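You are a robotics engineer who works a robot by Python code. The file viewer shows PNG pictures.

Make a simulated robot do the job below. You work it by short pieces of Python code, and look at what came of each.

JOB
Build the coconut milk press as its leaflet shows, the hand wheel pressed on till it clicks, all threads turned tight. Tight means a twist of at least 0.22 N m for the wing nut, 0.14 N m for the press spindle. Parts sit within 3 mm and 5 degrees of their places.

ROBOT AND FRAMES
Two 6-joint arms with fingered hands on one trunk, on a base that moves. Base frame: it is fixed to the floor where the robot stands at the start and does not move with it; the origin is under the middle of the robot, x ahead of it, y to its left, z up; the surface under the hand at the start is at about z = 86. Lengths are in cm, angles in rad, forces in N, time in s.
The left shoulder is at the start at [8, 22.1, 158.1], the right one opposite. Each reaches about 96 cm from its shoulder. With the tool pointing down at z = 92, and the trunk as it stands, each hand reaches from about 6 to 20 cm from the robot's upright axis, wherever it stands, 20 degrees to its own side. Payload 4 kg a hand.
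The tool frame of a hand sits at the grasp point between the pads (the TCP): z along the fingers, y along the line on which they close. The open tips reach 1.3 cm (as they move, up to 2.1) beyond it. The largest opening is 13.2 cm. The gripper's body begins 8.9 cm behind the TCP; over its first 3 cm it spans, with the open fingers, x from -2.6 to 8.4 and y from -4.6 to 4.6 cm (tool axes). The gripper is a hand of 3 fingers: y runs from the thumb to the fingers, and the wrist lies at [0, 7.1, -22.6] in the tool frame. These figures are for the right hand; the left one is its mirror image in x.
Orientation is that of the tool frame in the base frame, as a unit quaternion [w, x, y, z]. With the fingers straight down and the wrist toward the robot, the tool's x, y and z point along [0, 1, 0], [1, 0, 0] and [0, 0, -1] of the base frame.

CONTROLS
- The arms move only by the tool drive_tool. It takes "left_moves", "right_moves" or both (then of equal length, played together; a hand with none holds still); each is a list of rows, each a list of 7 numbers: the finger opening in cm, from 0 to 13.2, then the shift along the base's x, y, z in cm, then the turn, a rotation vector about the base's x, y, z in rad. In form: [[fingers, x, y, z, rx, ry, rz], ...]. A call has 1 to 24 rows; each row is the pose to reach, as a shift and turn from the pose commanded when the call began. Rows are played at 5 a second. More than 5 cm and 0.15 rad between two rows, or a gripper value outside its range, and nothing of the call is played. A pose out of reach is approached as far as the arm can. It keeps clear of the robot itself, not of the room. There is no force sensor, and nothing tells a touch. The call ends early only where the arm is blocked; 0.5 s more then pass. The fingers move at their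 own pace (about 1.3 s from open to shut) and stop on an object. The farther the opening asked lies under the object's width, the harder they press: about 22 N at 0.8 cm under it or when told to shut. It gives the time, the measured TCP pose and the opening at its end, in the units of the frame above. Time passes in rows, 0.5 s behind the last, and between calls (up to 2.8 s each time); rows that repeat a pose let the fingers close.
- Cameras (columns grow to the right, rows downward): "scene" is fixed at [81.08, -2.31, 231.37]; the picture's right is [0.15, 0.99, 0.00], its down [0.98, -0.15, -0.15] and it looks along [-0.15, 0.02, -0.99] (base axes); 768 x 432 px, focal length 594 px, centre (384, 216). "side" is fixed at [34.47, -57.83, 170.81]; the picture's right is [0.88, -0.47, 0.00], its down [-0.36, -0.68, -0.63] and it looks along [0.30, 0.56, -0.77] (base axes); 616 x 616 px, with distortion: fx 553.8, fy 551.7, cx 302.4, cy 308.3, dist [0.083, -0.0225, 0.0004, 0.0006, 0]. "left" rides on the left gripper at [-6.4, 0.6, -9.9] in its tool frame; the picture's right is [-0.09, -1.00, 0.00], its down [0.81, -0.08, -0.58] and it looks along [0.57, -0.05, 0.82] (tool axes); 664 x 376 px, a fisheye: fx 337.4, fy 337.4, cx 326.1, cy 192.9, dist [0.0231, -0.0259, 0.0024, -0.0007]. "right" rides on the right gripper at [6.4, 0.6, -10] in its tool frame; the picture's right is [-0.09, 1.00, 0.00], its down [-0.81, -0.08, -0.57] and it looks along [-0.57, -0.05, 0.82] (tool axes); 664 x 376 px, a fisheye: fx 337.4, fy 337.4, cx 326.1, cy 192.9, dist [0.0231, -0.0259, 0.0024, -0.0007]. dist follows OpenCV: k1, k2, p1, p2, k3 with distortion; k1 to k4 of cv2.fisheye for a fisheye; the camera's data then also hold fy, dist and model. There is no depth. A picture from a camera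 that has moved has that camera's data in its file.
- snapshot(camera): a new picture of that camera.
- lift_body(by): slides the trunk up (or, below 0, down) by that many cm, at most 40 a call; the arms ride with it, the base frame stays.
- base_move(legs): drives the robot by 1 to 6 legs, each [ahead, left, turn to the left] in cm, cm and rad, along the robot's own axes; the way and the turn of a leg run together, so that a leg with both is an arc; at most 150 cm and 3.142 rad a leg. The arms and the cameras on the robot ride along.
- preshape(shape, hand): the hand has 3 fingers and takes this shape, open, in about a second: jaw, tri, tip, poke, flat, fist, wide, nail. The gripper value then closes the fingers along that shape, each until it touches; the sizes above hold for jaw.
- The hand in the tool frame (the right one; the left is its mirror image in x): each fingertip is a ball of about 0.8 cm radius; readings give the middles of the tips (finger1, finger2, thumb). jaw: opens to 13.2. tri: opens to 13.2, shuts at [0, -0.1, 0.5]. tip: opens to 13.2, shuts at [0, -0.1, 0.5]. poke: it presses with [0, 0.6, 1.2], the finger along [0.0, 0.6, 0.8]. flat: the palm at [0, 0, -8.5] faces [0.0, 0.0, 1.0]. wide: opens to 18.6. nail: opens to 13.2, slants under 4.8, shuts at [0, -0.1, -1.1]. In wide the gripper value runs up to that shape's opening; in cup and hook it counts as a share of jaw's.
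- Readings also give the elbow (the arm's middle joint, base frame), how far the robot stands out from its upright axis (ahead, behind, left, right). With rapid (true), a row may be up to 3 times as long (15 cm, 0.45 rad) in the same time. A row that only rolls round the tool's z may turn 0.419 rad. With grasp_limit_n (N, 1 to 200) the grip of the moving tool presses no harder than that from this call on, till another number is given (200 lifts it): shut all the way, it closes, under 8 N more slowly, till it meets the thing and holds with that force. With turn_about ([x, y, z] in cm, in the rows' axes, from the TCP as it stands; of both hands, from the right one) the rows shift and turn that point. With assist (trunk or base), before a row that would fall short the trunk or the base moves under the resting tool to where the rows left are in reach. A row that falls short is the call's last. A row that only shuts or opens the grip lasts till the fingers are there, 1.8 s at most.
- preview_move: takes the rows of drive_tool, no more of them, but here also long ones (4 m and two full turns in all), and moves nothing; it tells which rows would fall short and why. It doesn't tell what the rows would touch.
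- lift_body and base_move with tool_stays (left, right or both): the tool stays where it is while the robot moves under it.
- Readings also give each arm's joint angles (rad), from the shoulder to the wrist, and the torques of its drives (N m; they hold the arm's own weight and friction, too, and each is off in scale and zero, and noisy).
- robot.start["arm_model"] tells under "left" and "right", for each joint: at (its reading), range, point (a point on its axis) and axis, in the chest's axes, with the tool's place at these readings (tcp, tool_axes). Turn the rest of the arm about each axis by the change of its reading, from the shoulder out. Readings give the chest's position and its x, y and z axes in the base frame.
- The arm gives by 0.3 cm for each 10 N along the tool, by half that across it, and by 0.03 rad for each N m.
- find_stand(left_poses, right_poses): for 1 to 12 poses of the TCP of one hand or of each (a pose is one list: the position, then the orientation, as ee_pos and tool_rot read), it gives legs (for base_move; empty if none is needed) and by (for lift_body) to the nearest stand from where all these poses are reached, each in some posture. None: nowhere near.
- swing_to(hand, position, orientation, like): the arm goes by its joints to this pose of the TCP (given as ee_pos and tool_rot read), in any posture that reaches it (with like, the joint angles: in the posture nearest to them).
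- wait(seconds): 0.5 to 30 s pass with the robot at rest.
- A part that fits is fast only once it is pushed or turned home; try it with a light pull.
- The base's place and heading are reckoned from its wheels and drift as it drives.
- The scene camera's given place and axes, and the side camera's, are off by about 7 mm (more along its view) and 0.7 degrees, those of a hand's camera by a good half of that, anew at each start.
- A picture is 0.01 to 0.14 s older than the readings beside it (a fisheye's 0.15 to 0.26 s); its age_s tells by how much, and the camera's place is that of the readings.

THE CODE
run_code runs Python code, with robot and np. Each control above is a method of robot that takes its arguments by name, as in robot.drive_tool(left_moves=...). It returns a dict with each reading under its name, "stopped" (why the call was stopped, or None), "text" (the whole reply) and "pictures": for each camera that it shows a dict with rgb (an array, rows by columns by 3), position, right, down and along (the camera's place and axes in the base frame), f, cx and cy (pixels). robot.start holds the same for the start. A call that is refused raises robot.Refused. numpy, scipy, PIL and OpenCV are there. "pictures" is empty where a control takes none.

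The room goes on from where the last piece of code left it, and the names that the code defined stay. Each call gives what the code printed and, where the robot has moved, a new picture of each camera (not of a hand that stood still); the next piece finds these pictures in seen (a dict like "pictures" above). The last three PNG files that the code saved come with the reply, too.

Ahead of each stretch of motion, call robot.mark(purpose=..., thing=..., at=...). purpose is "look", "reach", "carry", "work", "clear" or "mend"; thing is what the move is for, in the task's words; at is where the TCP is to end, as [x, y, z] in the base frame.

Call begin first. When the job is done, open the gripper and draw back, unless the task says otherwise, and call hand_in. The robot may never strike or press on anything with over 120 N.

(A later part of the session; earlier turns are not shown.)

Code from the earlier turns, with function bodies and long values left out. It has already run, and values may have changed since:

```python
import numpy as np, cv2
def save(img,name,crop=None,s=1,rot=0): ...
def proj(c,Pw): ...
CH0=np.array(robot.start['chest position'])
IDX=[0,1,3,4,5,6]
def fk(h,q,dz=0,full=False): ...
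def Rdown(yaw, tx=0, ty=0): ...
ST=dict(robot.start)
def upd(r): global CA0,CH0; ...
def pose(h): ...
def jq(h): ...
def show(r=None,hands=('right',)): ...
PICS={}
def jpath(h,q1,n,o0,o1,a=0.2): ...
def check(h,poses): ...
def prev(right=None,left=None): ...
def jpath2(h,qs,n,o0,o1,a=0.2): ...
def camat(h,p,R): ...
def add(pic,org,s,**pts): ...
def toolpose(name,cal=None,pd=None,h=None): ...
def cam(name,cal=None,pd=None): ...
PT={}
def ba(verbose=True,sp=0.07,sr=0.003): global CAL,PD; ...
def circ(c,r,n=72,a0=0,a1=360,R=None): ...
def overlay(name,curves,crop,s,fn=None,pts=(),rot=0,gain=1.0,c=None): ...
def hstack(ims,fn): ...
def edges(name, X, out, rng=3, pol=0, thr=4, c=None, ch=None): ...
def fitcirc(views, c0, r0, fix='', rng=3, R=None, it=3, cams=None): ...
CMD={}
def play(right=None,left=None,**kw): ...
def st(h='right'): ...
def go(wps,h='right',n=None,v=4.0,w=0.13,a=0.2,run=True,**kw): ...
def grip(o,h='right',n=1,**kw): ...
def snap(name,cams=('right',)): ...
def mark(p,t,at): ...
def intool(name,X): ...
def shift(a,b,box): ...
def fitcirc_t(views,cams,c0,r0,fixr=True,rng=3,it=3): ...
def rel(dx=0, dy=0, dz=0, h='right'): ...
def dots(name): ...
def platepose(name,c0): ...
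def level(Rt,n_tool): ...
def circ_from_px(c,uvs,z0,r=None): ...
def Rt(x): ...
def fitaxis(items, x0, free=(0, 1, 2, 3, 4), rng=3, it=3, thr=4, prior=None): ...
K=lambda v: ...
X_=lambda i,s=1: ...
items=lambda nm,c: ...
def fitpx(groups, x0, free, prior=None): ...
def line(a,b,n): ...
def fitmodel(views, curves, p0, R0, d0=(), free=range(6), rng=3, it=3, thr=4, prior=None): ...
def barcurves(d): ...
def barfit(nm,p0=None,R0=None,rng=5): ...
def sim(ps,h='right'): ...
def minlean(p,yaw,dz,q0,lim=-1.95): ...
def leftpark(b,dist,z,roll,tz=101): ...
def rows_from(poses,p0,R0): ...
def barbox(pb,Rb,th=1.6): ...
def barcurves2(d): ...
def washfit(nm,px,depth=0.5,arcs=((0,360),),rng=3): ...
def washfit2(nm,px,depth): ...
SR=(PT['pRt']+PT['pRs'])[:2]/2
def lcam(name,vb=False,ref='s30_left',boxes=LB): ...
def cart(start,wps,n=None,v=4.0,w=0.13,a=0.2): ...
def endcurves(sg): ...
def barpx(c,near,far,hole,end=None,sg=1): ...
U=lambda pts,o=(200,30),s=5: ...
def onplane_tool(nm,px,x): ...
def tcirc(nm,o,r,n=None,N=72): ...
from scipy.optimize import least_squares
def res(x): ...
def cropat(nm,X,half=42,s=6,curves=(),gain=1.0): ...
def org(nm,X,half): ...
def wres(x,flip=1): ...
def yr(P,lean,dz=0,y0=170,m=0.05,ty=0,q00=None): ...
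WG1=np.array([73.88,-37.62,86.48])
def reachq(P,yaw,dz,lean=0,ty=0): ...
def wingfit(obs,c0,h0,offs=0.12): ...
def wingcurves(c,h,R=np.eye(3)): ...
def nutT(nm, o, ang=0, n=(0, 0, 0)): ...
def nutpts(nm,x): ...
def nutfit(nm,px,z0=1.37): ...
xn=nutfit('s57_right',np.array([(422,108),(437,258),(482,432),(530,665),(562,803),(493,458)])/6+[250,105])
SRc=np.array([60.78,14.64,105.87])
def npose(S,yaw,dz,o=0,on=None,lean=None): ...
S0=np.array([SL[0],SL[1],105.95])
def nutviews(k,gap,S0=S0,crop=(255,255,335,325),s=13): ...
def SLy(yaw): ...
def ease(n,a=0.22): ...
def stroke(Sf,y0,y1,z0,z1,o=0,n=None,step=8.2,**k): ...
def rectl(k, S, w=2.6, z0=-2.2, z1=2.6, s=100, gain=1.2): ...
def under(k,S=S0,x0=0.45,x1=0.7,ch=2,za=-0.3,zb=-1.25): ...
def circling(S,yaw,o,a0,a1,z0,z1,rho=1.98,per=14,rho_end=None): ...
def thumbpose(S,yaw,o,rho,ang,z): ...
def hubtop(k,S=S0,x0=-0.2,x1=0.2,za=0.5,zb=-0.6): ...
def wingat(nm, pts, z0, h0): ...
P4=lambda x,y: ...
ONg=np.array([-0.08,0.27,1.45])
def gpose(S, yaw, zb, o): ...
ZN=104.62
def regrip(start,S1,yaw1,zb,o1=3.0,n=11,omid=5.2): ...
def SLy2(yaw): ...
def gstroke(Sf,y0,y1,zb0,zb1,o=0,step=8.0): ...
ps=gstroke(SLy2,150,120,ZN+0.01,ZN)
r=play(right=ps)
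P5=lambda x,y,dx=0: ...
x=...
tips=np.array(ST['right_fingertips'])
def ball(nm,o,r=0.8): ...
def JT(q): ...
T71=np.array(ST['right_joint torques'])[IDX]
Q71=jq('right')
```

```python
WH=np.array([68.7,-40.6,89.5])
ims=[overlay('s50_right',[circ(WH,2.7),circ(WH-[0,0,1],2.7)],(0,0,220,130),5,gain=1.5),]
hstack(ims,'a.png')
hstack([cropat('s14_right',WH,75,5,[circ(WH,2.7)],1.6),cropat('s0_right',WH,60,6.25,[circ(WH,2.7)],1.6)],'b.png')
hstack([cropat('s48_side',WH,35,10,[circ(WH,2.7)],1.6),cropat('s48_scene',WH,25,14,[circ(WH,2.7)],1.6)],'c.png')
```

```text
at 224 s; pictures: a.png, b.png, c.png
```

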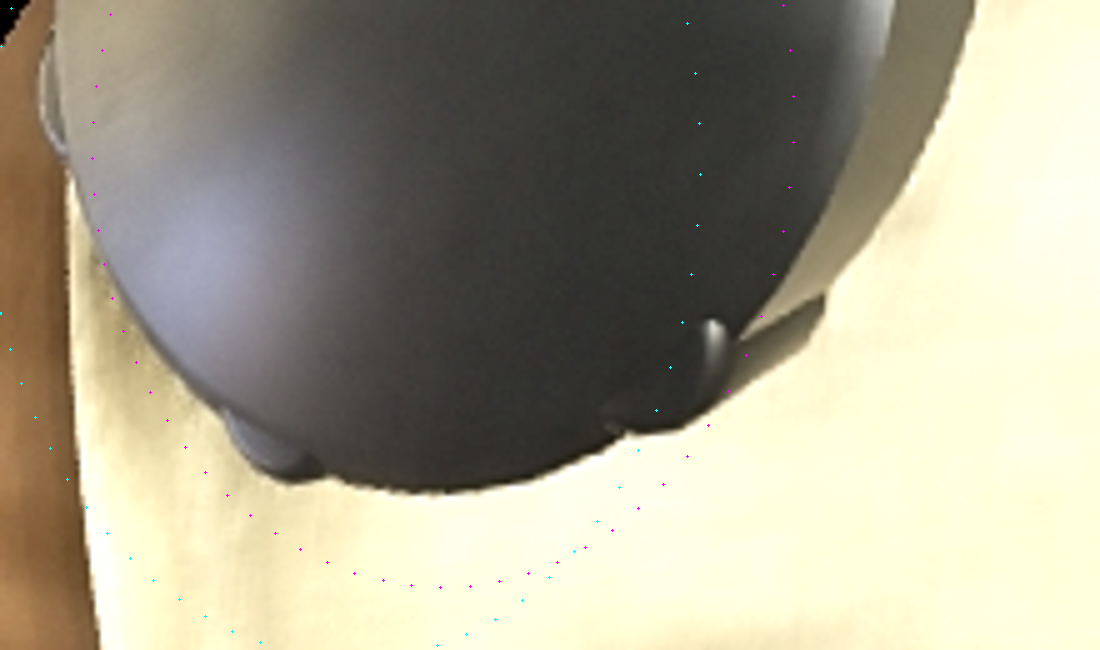

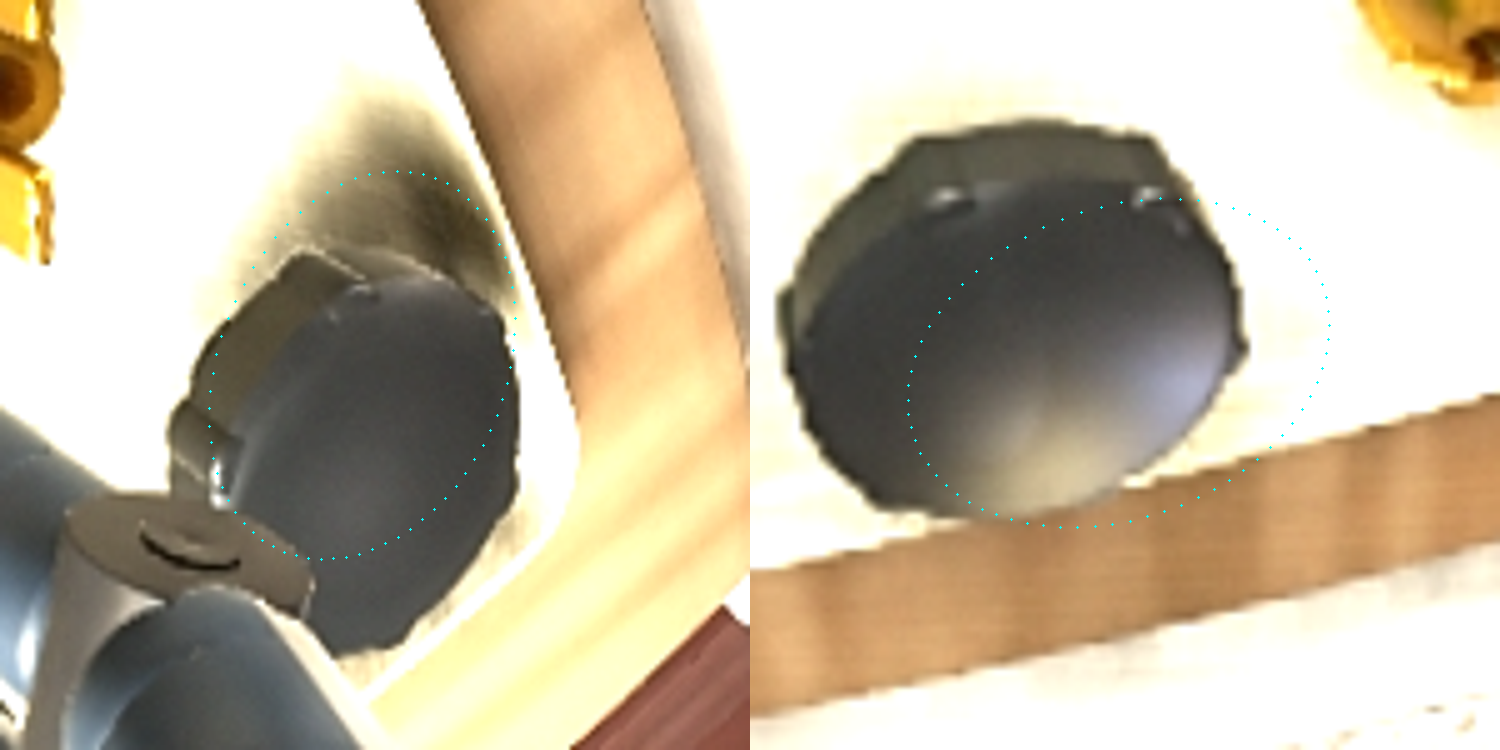

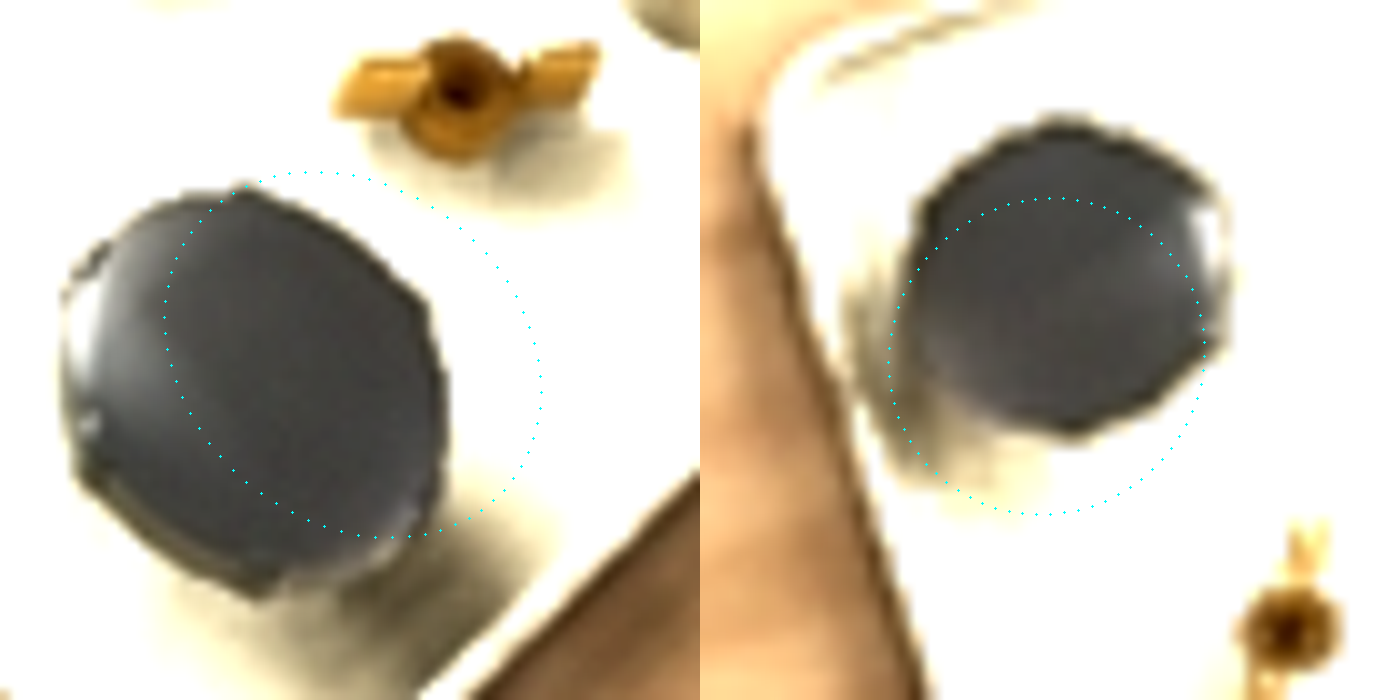

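```python
o14=org('s14_right',WH,75); o0=org('s0_right',WH,60)
top={'s50_right':np.array([(892,20),(868,120),(820,220),(770,295),(560,462),(440,492),(350,482),(170,360),(105,260),(57,80)])/5,
     's14_right':o14+np.array([(245,425),(280,355),(420,278),(460,285),(515,380),(518,430),(480,540),(445,595),(350,653)])/5,
     's0_right':o0+(np.array([(860,260),(1010,187),(1080,180),(1215,240),(1238,290),(1195,425),(1080,500),(950,518),(830,440),(805,385)])-[750,0])/6.25}
bot={'s50_right':np.array([(975,20),(945,120),(890,210),(845,270)])/5,'s14_right':o14+np.array([(192,380),(225,325),(265,290)])/5,'s0_right':o0+(np.array([(820,235),(865,185),(980,125),(1050,119),(1110,128)])-[750,0])/6.25}
def res(x):
    out=[]
    for D,dz in ((top,0),(bot,-x[4])):
        for nm,P in D.items():
            uv=proj(cam(nm),circ(x[:3]+[0,0,dz],x[3],720)); out+=list(np.linalg.norm(P[:,None]-uv[None],axis=2).min(1))
    return np.array(out)
f=least_squares(res,[67.3,-40.3,89.5,2.7,1.0]); print(f.x,np.sqrt((f.fun**2).mean()))
WH=f.x[:3].copy(); WR=f.x[3]; WT=f.x[4]
hstack([cropat('s14_right',WH,65,5,[circ(WH,WR),circ(WH-[0,0,WT],WR)],1.6),cropat('s0_right',WH,52,6.25,[circ(WH,WR),circ(WH-[0,0,WT],WR)],1.6)],'b.png')
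for yaw in (66.8,72,77):
    R=Rdown(yaw); print(yaw,(R.T@(WH-WG1)).round(2),(R.T@(PT['spin']-WG1)).round(2))
```

```text
[ 67.327 -39.994  89.661   2.743   1.056] 1.2722969988394044
66.8 [ 5.09 -4.76 -3.18] [-4.25  1.85 -9.  ]
72 [ 5.5  -4.28 -3.18] [-4.4   1.46 -9.  ]
77 [ 5.85 -3.79 -3.18] [-4.51  1.07 -9.  ]
at 224 s; pictures: b.png
```

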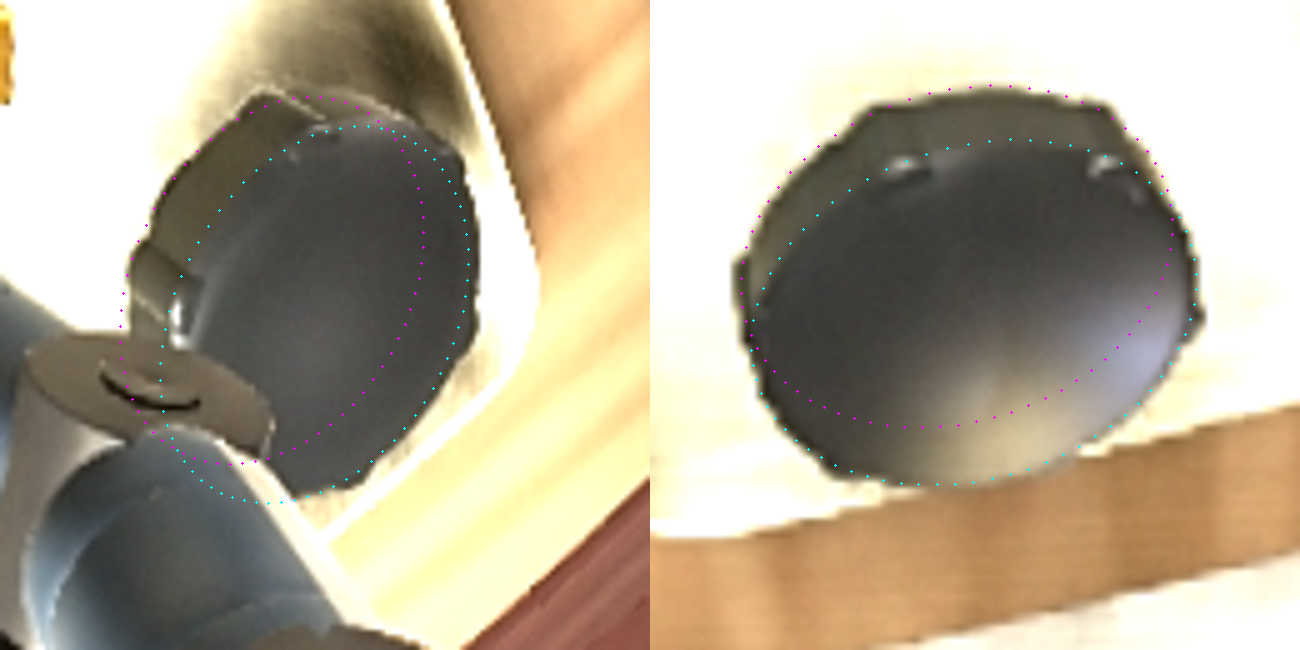

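```python
mark('clear','wing nut',CMD['right'][0]+[0,0,4])
grip(4.0)
T72=np.array(ST['right_joint torques'])[IDX]; print(T71-T72)
J=JT(Q71); sig=np.array([1.0,1.2,0.6,0.12,0.12,0.08]); A=np.vstack([J/sig[:,None],np.diag([0,0,0,1/0.12,1/0.12,0])]); b=np.r_[(T71-T72)/sig,np.zeros(6)]
w,*_=np.linalg.lstsq(A,b,rcond=None); print('wrench',w.round(2),np.sqrt(np.diag(np.linalg.inv(A.T@A))).round(2))
RN1=Rdown(66.8); p0=CMD['right'][0].copy()
pg1=WG1+[-0.05,0.1,0]-RN1@np.array([-0.1,0.22,1.42])+[0,0,-0.05]
ph=pg1+RN1@np.array([0.3,0,0])+[0,0,3.0]
wps=[(p0+[0,0,3.2],Rdown(128),4),(np.array([61,20,110.5]),Rdown(138),4),(np.array([68,-3,106]),Rdown(118),4),(np.array([72,-27,99]),Rdown(80),3.5),(ph+RN1@[0.8,0,0]+[0,0,4.5],Rdown(68),3.2),(ph,RN1,3.0,0.6)]
ps=go(wps,run=False); print(len(ps)); print(sim(ps)[::2].round(2)); print(ph)
```

```text
t 225.6 right [ 56.33  31.27 106.18] yaw 119.8 err [ 0.   -0.02  0.11] [ 3.  5. -4.] open 4.06 q [-0.85  0.9   0.74 -0.64 -1.96 -1.2 ] chest 150.3
tips [[1.18, 2.77, 0.48], [-1.1, 2.86, 0.5], [0.05, -2.87, 0.35]]
[ 2.76  0.96  0.19 -0.34  0.91  0.81]
wrench [ 4.49  2.79 -2.68  0.02  0.04 -0.42] [0.68 0.73 1.26 0.12 0.12 0.1 ]
27
[[-0.86  0.89  0.78 -0.66 -1.96 -1.25  0.  ]
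 [-0.86  0.86  0.91 -0.7  -1.97 -1.41  0.  ]
 [-0.79  0.73  1.18 -0.75 -1.97 -1.63  0.01]
 [-0.67  0.6   1.43 -0.76 -1.95 -1.84  0.  ]
 [-0.55  0.52  1.53 -0.76 -1.96 -1.87  0.  ]
 [-0.42  0.46  1.59 -0.76 -1.94 -1.88  0.  ]
 [-0.29  0.4   1.61 -0.74 -1.9  -1.88  0.  ]
 [-0.15  0.39  1.59 -0.74 -1.9  -1.81  0.  ]
 [-0.01  0.39  1.52 -0.74 -1.88 -1.73  0.  ]
 [ 0.13  0.42  1.41 -0.72 -1.86 -1.63  0.  ]
 [ 0.27  0.46  1.27 -0.71 -1.8  -1.56  0.  ]
 [ 0.38  0.54  1.08 -0.69 -1.73 -1.46  0.  ]
 [ 0.39  0.57  0.94 -0.68 -1.66 -1.38  0.  ]
 [ 0.39  0.6   0.85 -0.68 -1.61 -1.33  0.  ]]
[ 73.376 -37.565  90.85 ]
at 226 s; pictures: scene, right, side
```

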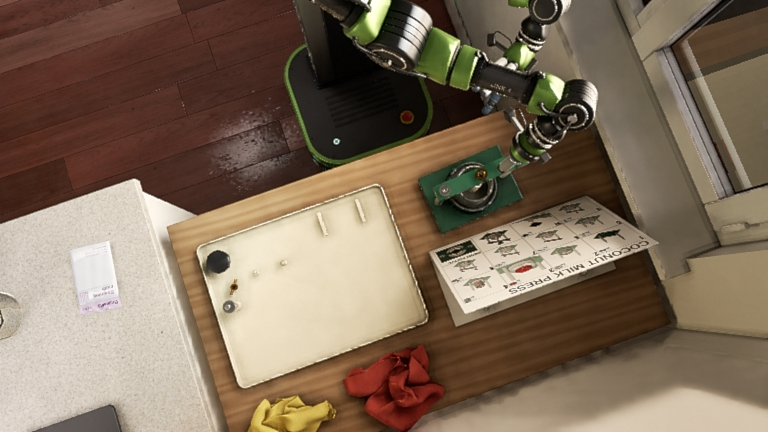

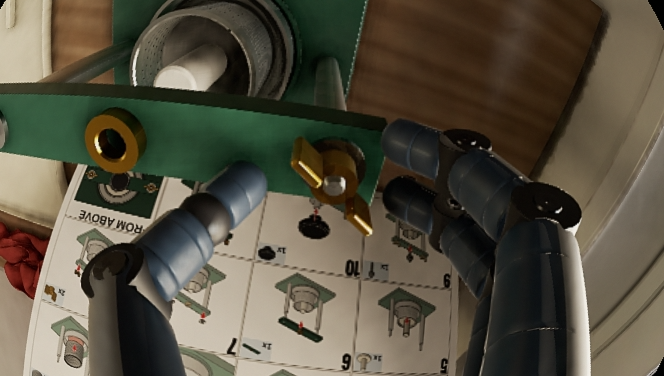

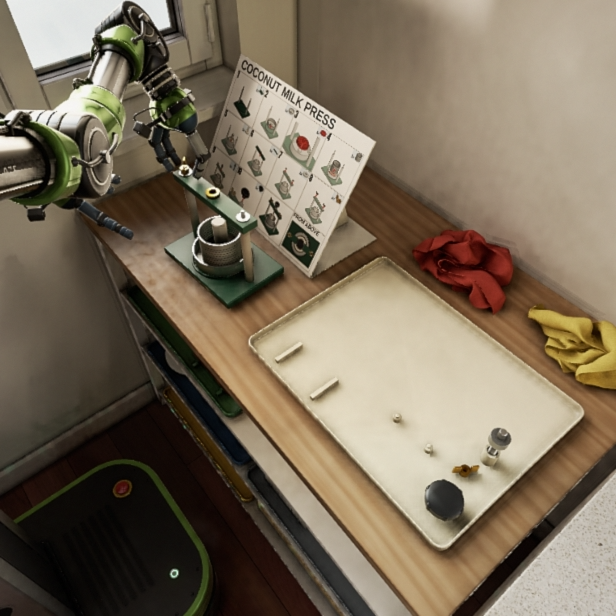

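```python
snap('s72',['right','left'])
overlay('s72_right',nutT('s72_right',(-0.25,0.4,1.4),35)[:2],(250,105,410,265),5,'a.png',gain=1.8)
hstack([rectl(k,S0,gain=1.0)[0] for k in ['s55','s72']],'b.png')
```

```text
at 226 s; pictures: a.png, b.png
```

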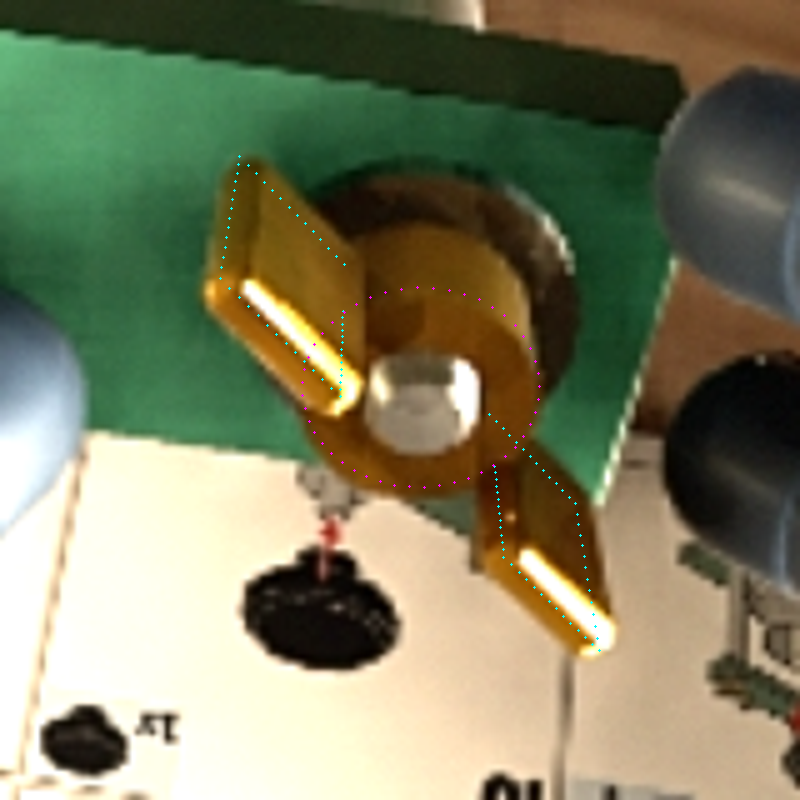

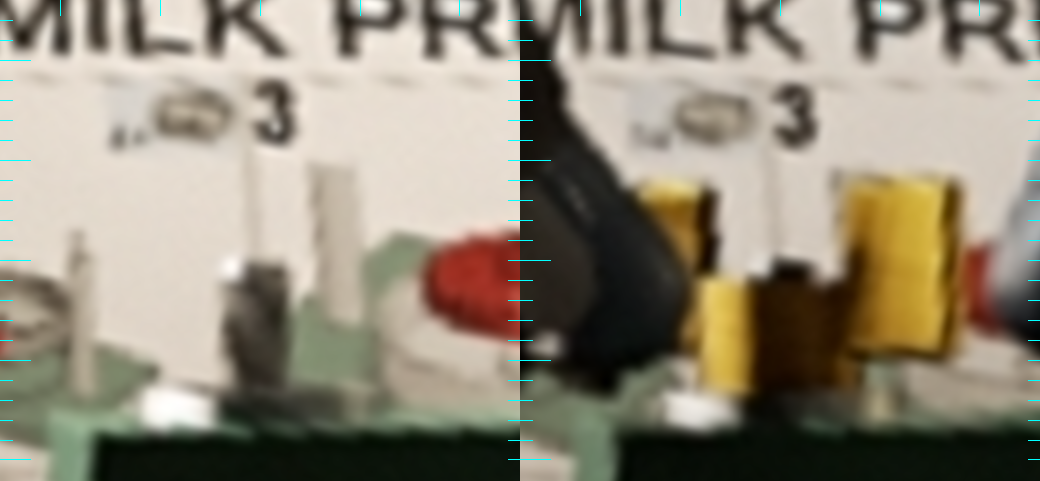

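```python
mark('reach','wing nut',ph)
r=go(wps)
```

```text
t 233.8 right [ 73.35 -37.85  90.82] yaw 66.6 err [-0.03 -0.29 -0.03] [ 4. -1. -4.] open 3.11 q [ 0.39  0.59  0.87 -0.67 -1.61 -1.33] chest 150.41
at 234 s; pictures: scene, right, side
```

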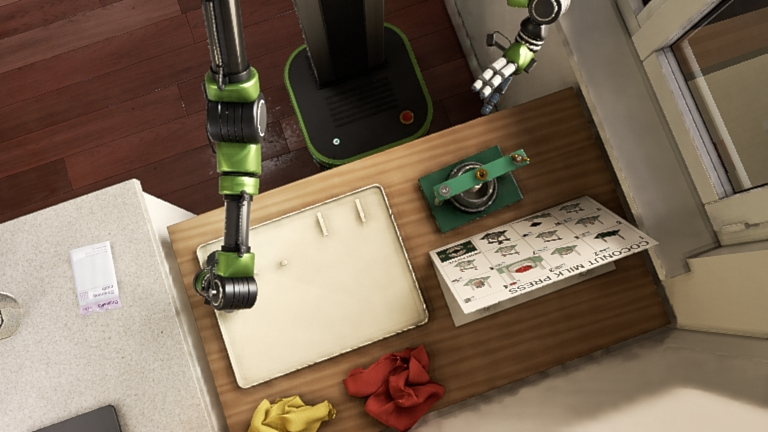

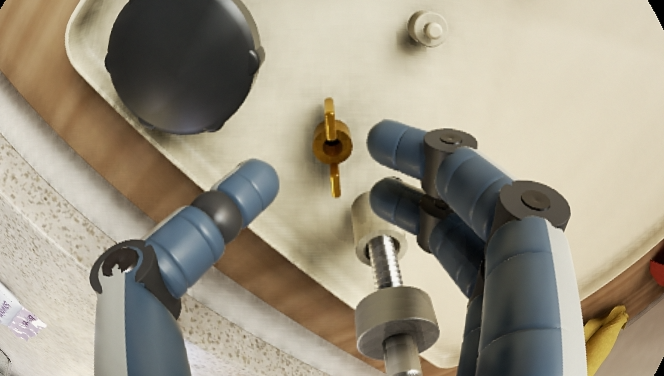

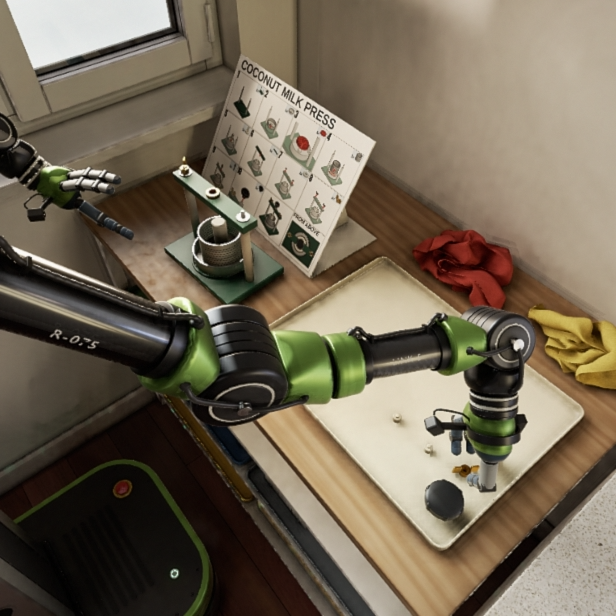

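```python
snap('s73',['right','side','left'])
overlay('s73_right',nutT('s73_right',(-0.42,0.22,4.42),0),(265,80,380,215),7,'a.png',gain=1.0)
print(intool('s73_right',WG1))
save(PICS['s73_side']['rgb'],'b.png',(400,380,560,540),6)
```

```text
[-0.398  0.405  4.341]
at 234 s; pictures: a.png, b.png
```

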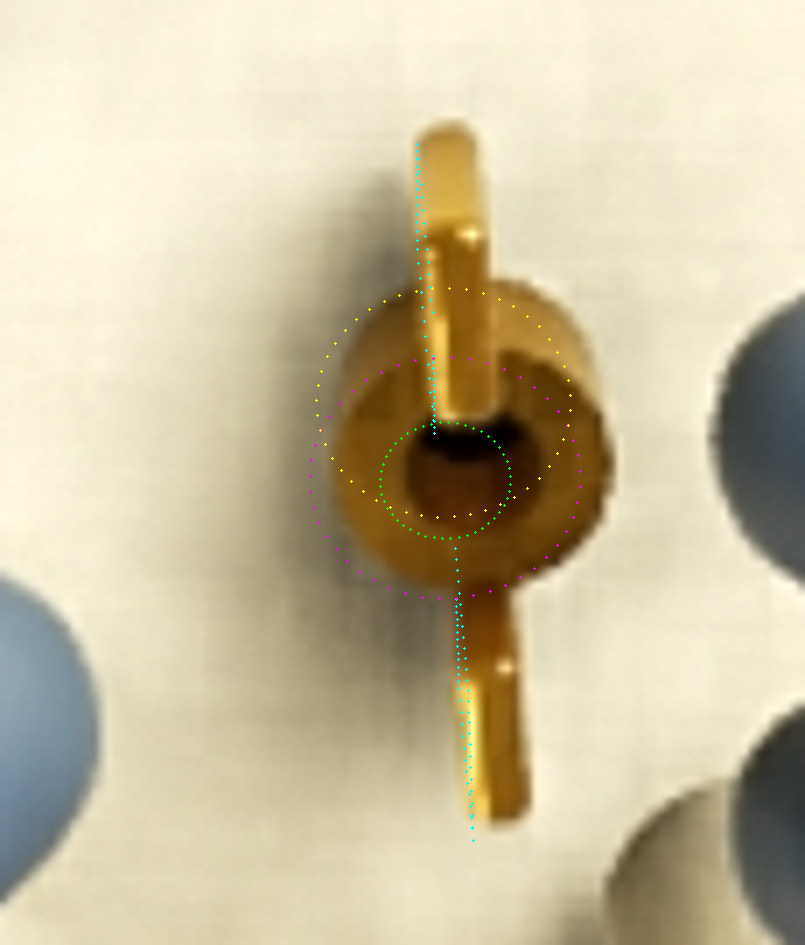

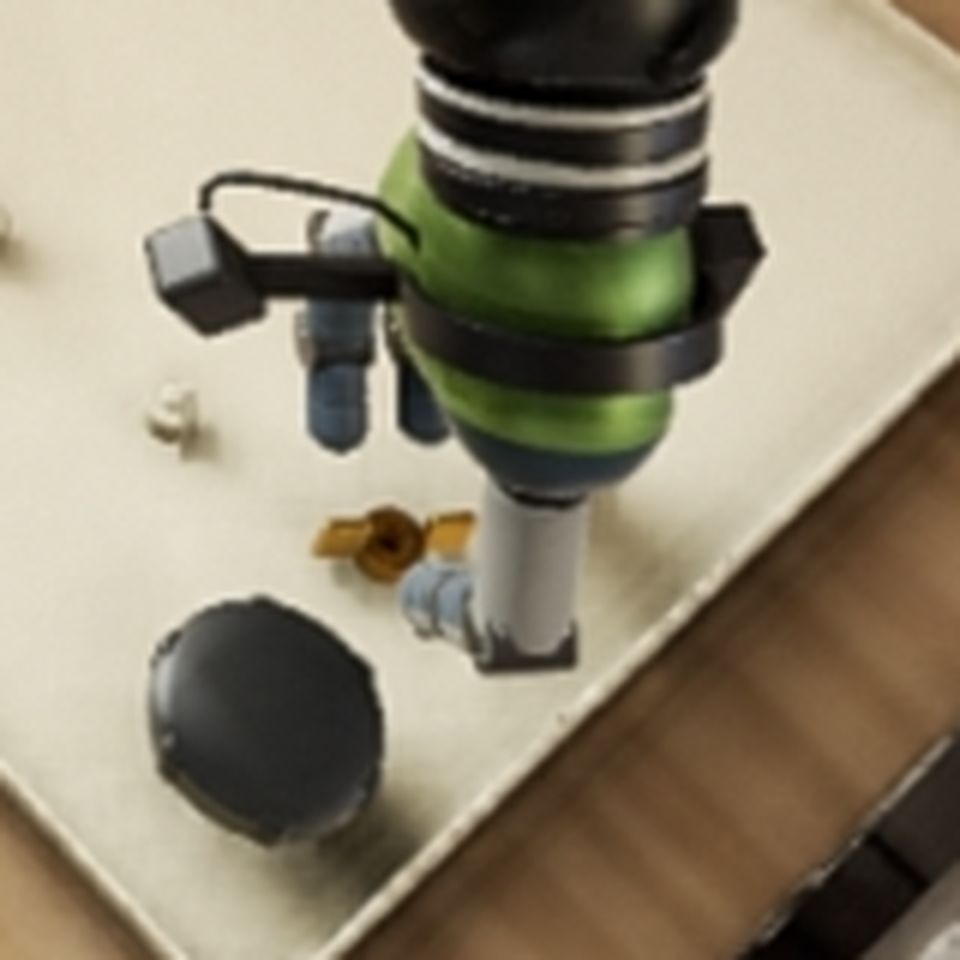

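```python
pg=rel(-0.17,0.15,-2.85)
mark('reach','wing nut',pg)
r=go([(pg,RN1,3.0)],n=5); print(ST['right_joint torques'])
```

```text
t 235.1 right [ 73.51 -37.7   88.06] yaw 66.6 err [-0.08 -0.21  0.06] [ 4. -1. -4.] open 3.11 q [ 0.39  0.63  0.71 -0.67 -1.53 -1.26] chest 150.41
[-0.71, 20.37, -0.48, 6.77, -0.55, -0.25, -0.01]
at 235 s; pictures: scene, right, side
```

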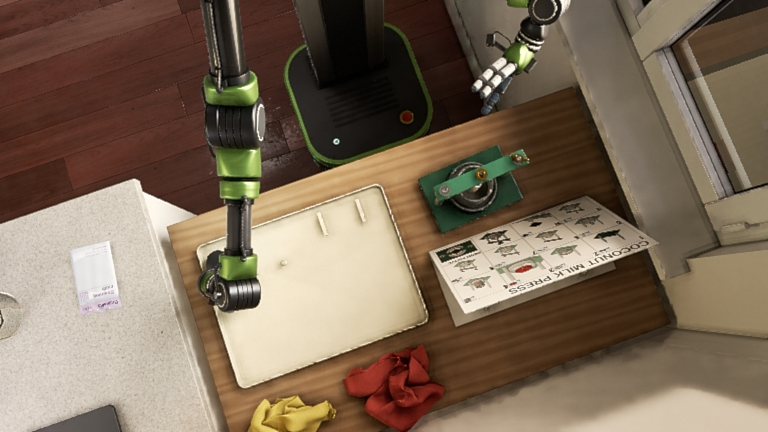

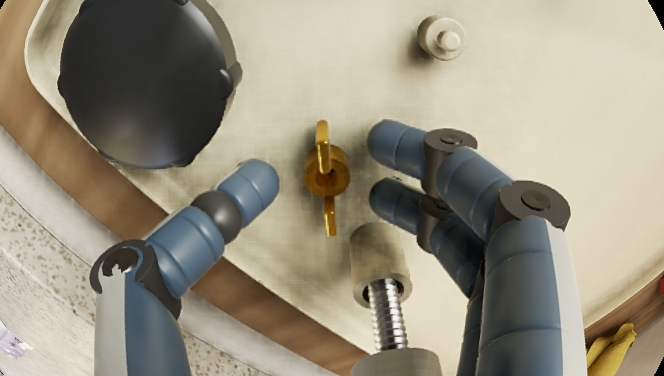

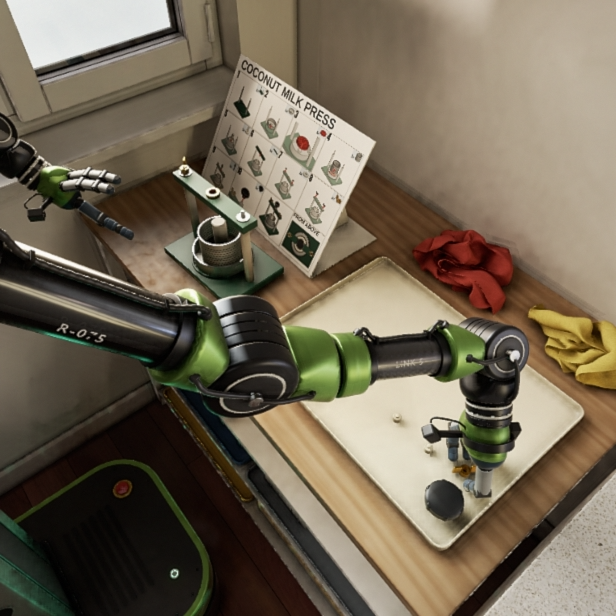

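```python
snap('s74',['right'])
overlay('s74_right',nutT('s74_right',(-0.12,0.22,1.37)),(250,105,410,265),6,'a.png',gain=1.2)
```

```text
at 235 s; pictures: a.png
```

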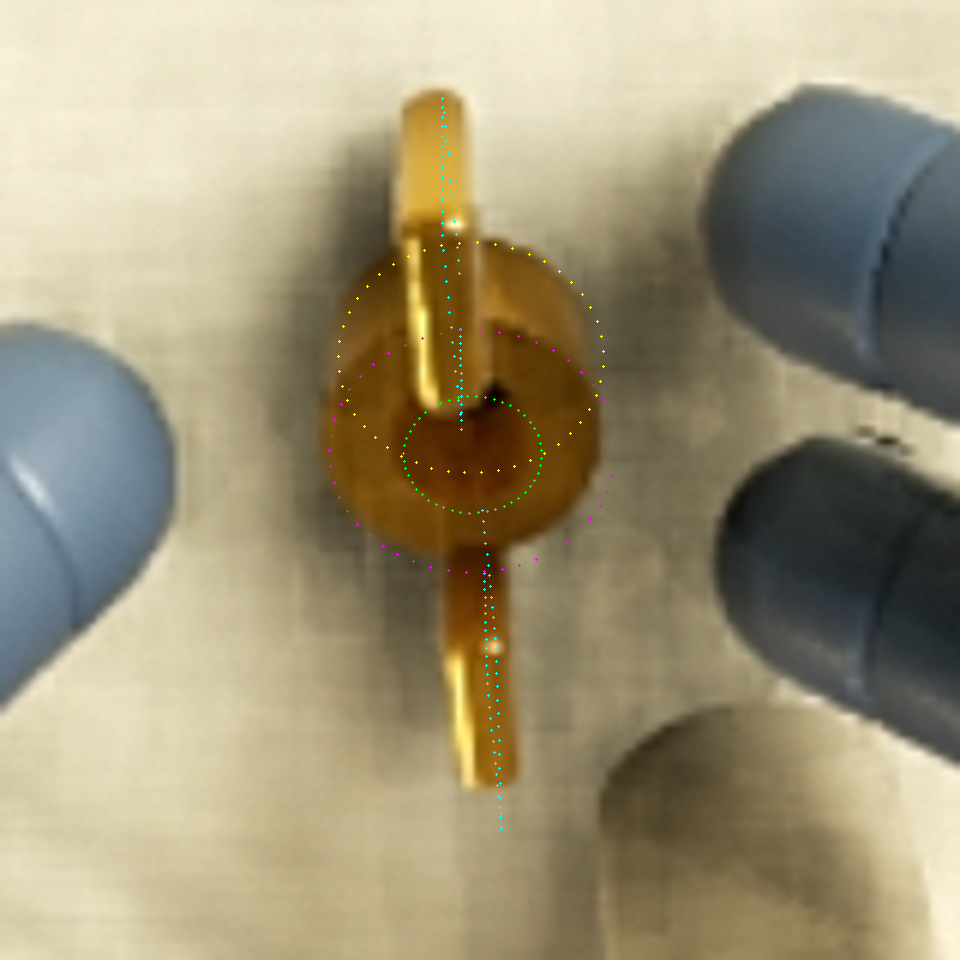

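```python
x=nutfit('s74_right',np.array([(433,93),(436,222),(447,408),(477,645),(487,782),(462,437)])/6+[250,105],z0=1.6)
pg=rel(0,-0.05,-0.25)
play(right=[(pg,RN1,3.0)]); 
grip(0,n=2,grasp_limit_n=14)
mark('carry','wing nut',[SR[0],SR[1],108.2])
r=play(right=[(pg+[0,0,0.7],RN1,0),(pg+RN1@[0.2,0,0]+[0,0,1.8],RN1,0),(pg+RN1@[0.5,0,0]+[0,0,3.2],RN1,0)]); st(); print(ST['right_fingertips'],ST['right_joint torques'])
```

```text
s74_right base in tool [-0.166  0.136  1.686] ang -0.4 tilt x 0.6 y -0.2 rms 0.41
t 237.4 right [ 73.55 -37.68  87.82] yaw 66.5 err [-0.02 -0.14  0.07] [ 5. -3. -6.] open 0.71 q [ 0.39  0.64  0.69 -0.67 -1.52 -1.25] chest 150.41
tips [[1.24, 0.91, 0.5], [-1.19, 1.28, 0.57], [-0.04, -1.14, 0.35]]
t 238.6 right [ 73.14 -37.44  90.96] yaw 66.6 err [ 0.03 -0.1   0.01] [ 4. -1. -4.] open 0.71 q [ 0.38  0.57  0.9  -0.67 -1.63 -1.34] chest 150.41
[[1.24, 0.91, 0.5], [-1.19, 1.28, 0.57], [-0.04, -1.14, 0.35]] [-1.3, 19.92, -0.51, 7.39, -0.56, -0.37, -0.01]
at 239 s; pictures: scene, right, side
```

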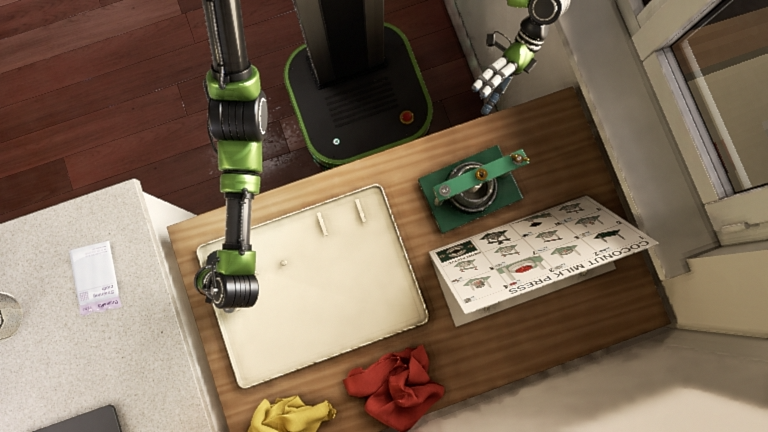

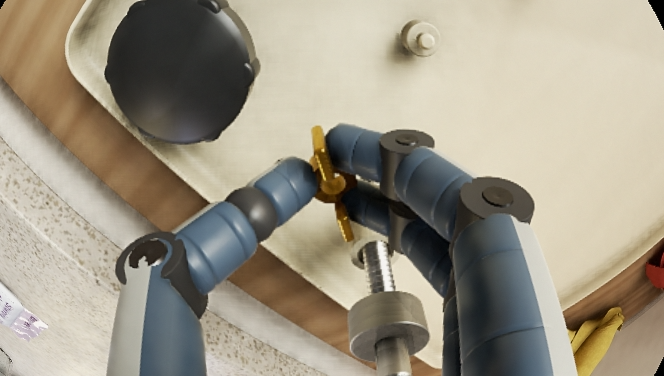

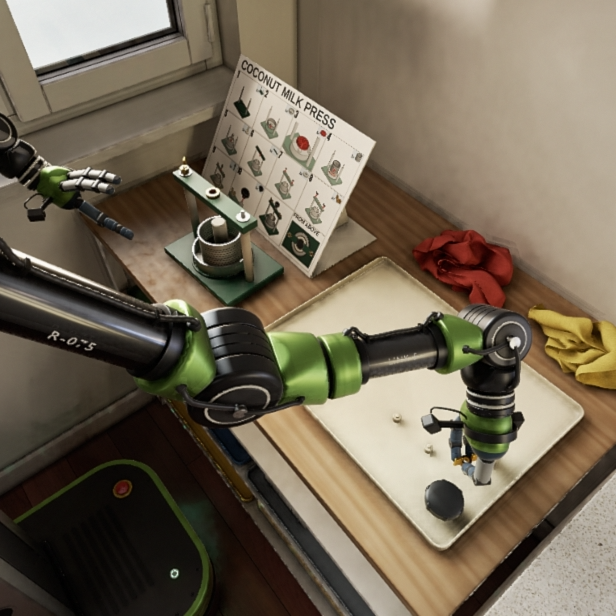

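```python
snap('s75',['right'])
overlay('s75_right',nutT('s75_right',xn[:3],np.degrees(xn[3]),(xn[4],xn[5],0)),(250,105,410,265),6,'a.png',gain=1.2)
```

```text
at 239 s; pictures: a.png
```

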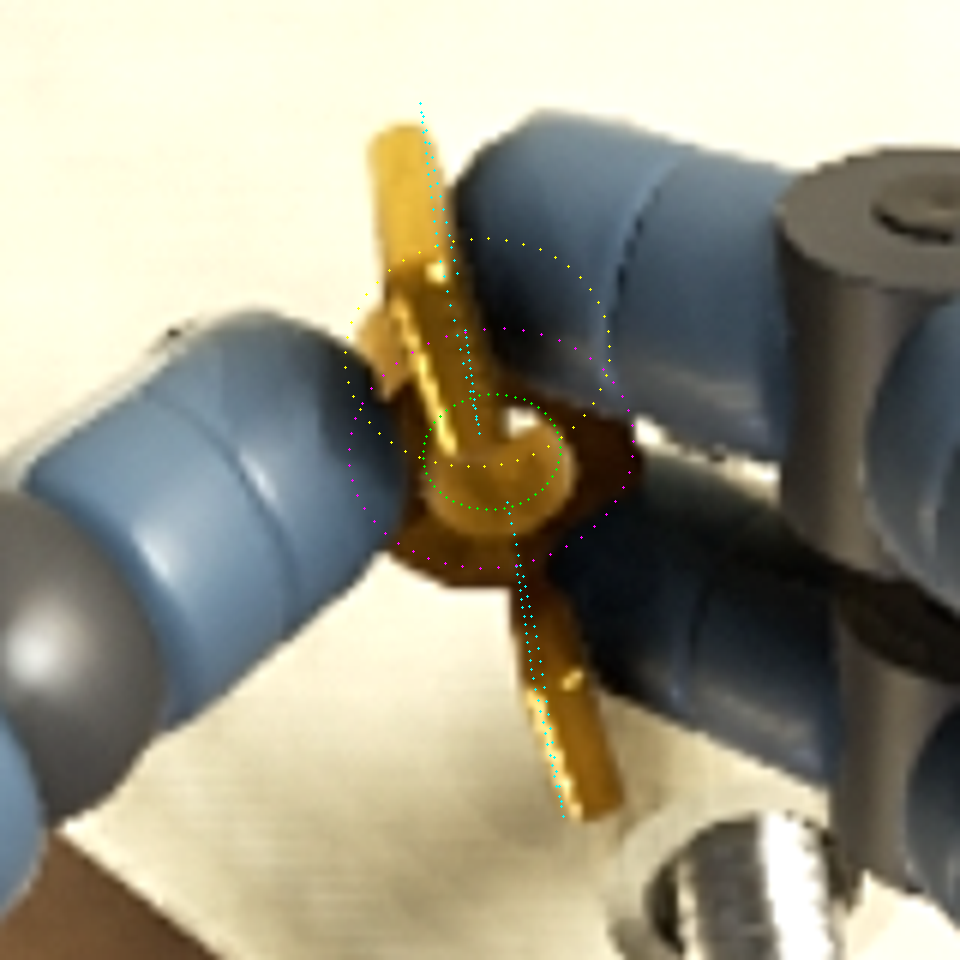

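```python
xn=nutfit('s75_right',np.array([(397,130),(415,275),(472,453),(552,680),(595,808),(500,475)])/6+[250,105],z0=1.42)
FREE=[([0.14,0.65,0.68,-0.43,-0.72,-2.46],[-0.69,21.63,8.12,-0.26,0.23,0.06]),([0.14,0.6,0.85,-0.38,-0.84,-2.53],[-0.54,21.26,8.17,-0.27,0.26,-0.01]),
([-0.78,0.62,1.35,-0.17,-1.35,-2.87],[-1.28,21.4,8.0,-0.23,0.42,-0.04]),([-0.78,0.61,1.32,-0.17,-1.32,-2.87],[-0.81,20.71,8.66,-0.27,0.41,0.03]),
([-0.78,0.56,1.36,-0.18,-1.24,-2.88],[-0.9,20.1,8.58,-0.21,0.3,-0.09]),([-0.85,0.9,0.74,-0.64,-1.96,-1.2],list(T72)),
([0.39,0.63,0.71,-0.67,-1.53,-1.26],[-0.71,20.37,6.77,-0.55,-0.25,-0.01]),([0.38,0.57,0.9,-0.67,-1.63,-1.34],[-1.3,19.92,7.39,-0.56,-0.37,-0.01])]
def q7(q6): q=np.zeros(7); q[IDX]=q6; return q
def greg(q):
    pp,RR,pts,axs=fk('right',q,0,True); up=np.array([0,0,1.]); A=np.zeros((6,11)); W=pts[4]
    for j in range(6):
        t=lambda X:np.cross(axs[j],(X-pts[j])/100)@up
        if j<2: A[j,0]=t(pts[2])
        if j<3: A[j,1]=t(W)
        for k in range(3): A[j,2+k]=np.cross(axs[j],RR[:,k])@up
        A[j,5+j]=1
    return A
SIG=np.array([0.8,0.7,0.45,0.07,0.07,0.06])
def gfit():
    global GP
    A=np.vstack([greg(q7(q))/SIG[:,None] for q,t in FREE]+[np.diag([0,0,1/0.3,1/1.5,1/1.5,1/1,1/1,1/0.5,1/0.15,1/0.15,1/0.15])]); b=np.r_[np.concatenate([np.array(t)/SIG for q,t in FREE]),np.zeros(11)]
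    GP=np.linalg.lstsq(A,b,rcond=None)[0]; return np.array([t-greg(q7(q))@GP for q,t in FREE]).std(0).round(2)
print(gfit(),GP.round(2))
def wrench(q=None,t=None):
    q=jq('right') if q is None else q7(q); t=np.array(ST['right_joint torques'])[IDX] if t is None else np.array(t)
    d=t-greg(q)@GP; J=JT(q); sig=np.array([1.0,0.9,0.6,0.09,0.09,0.07]); A=np.vstack([J/sig[:,None],np.diag([0,0,0,1/0.1,1/0.1,0])]); w=np.linalg.lstsq(A,np.r_[d/sig,np.zeros(6)],rcond=None)[0]
    return 'F %s twist(cw) %.2f'%(w[:3].round(1),-w[5])
for nm,q,t in [('s62',[-0.78,0.61,1.3,-0.17,-1.29,-2.86],[0.03,18.49,5.79,-0.62,0.73,-0.1]),('s63',[-0.84,0.86,0.84,-0.61,-1.96,-1.22],[0.32,19.15,6.15,-0.67,-1.05,-0.16]),('s64',[-0.84,0.86,0.84,-0.61,-1.97,-1.23],[0.58,24.68,8.86,-1.19,-1.2,-0.28]),
 ('s68',[-0.79,0.57,1.35,-0.18,-1.25,-2.88],[-0.73,20.68,9.22,-0.29,0.08,-0.08]),('s69',[-0.85,0.65,1.21,-0.6,-1.5,-2.12],[-2.12,22.67,8.45,-0.29,-0.6,-0.08]),('s70',[-0.87,0.76,1.02,-0.7,-1.73,-1.69],[-1.31,22.9,7.67,-0.21,-0.56,0.03]),('s71',Q71[IDX],T71)]:
    print(nm,wrench(q,t))
for lean in (0,-4,-8): print(lean,yr(np.array([*SR[:2],106.1]),lean,8,m=0.02),yr(np.array([*SR[:2],107.3]),lean,8,m=0.02))
```

```text
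s75_right base in tool [-0.205  0.279  1.361] ang 10.8 tilt x 3.9 y 0.5 rms 0.50
[0.39 0.25 0.34 0.03 0.04 0.04] [29.62 23.21  0.02 -0.51 -1.   -0.93 -0.14  0.01 -0.07 -0.15 -0.  ]
s62 F [ 3.4  1.4 -7. ] twist(cw) 0.03
s63 F [-0.6 -3.5 -4.2] twist(cw) 0.12
s64 F [-0.5 -4.2  4.8] twist(cw) -0.03
s68 F [-0.9 -1.7  2.3] twist(cw) -0.01
s69 F [-3.5 -1.6  3.3] twist(cw) 0.15
s70 F [-2.2 -0.1  0.4] twist(cw) 0.23
s71 F [ 4.3  3.  -1.8] twist(cw) 0.38
0 [107, 212] [110, 212]
-4 [107, 212] [110, 209]
-8 [104, 209] [107, 209]
at 239 s; pictures: none, as the robot has not moved
```

```python
z0=CH0[2]
r=robot.lift_body(by=8,tool_stays='left'); upd(r); print(r['stopped'],z0,CH0[2],pose('right')[0],pose('left')[0],ST['trunk travel left (down, up)'])
CMD['right'][0]=CMD['right'][0]+[0,0,8.0 if abs(CH0[2]-z0-8)<0.3 else CH0[2]-z0]
ON=np.array([-0.19,0.28,1.38]); LEAN=-3.5
def SRy(yaw): return SRc+np.array([0.12,0.075,0])*max(0,(yaw-165)/48)
p=CMD['right'][0].copy()
wps=[(np.array([71,-30,103]),Rdown(85),0),(np.array([66,-8,110]),Rdown(140,-2),0),(np.array([61.8,11,112]),Rdown(198,-3),0),npose(SRy(208),208,1.7)+(0.5,)]
ps=go(wps,run=False); print(len(ps)); print(sim(ps)[::3].round(2),sim(ps)[-1].round(2))
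```

```text
None 150.41 158.16 [ 73.13 -37.44  98.96] [ 41.97  26.6  104.53] [-83.6, 0.4]
26
[[ 0.37  0.55  0.95 -0.68 -1.65 -1.37  0.  ]
 [ 0.27  0.41  1.26 -0.7  -1.7  -1.58  0.  ]
 [ 0.11  0.29  1.54 -0.69 -1.7  -1.84  0.  ]
 [-0.05  0.24  1.7  -0.64 -1.67 -2.05  0.  ]
 [-0.2   0.22  1.78 -0.56 -1.62 -2.23  0.  ]
 [-0.33  0.23  1.8  -0.47 -1.55 -2.42  0.  ]
 [-0.44  0.27  1.77 -0.34 -1.48 -2.63  0.  ]
 [-0.5   0.31  1.7  -0.2  -1.4  -2.84  0.  ]
 [-0.53  0.32  1.61 -0.15 -1.31 -2.9   0.  ]] [-0.53  0.32  1.6  -0.14 -1.3  -2.91  0.  ]
at 240 s; pictures: scene, right, side
```

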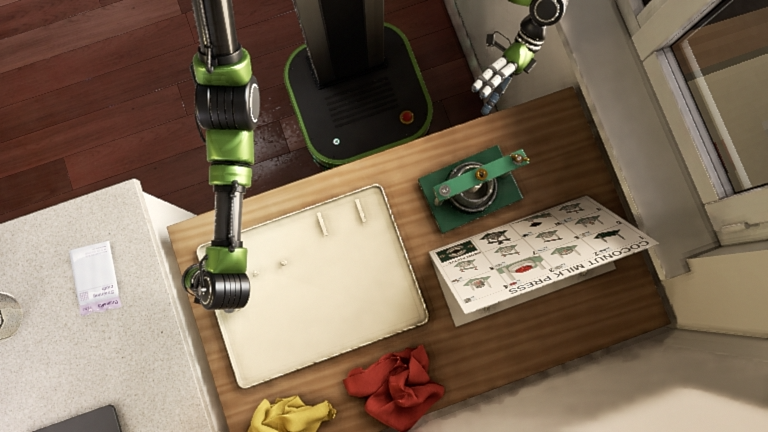

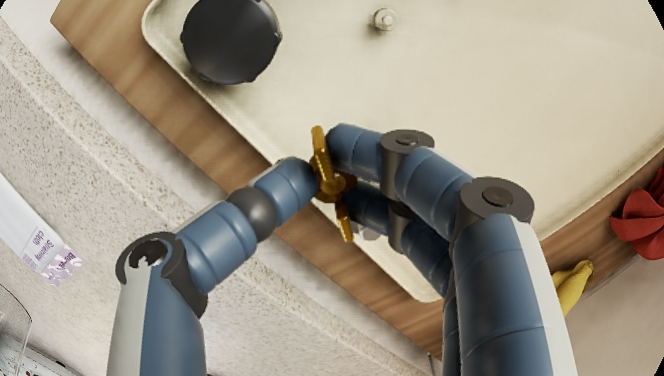

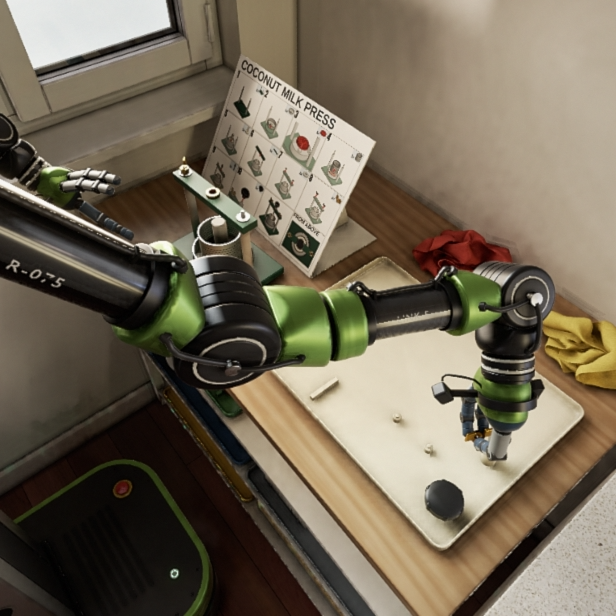

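```python
wps[-1]=npose(SRy(209),209,1.3)+(0.5,)
mark('carry','wing nut',wps[-1][0])
r=go(wps); print(ST['right_fingertips'],wrench()); FREE.append((list(jq('right')[IDX]),list(np.array(ST['right_joint torques'])[IDX])))
```

```text
t 247.4 right [ 61.39  14.67 108.55] yaw -151.2 err [ 0.09 -0.05  0.17] [-3.  5. -4.] open 0.79 q [-0.52  0.32  1.6  -0.13 -1.3  -2.93] chest 158.11
[[1.28, 0.75, 0.42], [-1.18, 1.21, 0.51], [-0.04, -1.14, 0.35]] F [-1.  -0.4  0.9] twist(cw) 0.00
at 247 s; pictures: scene, right, side
```

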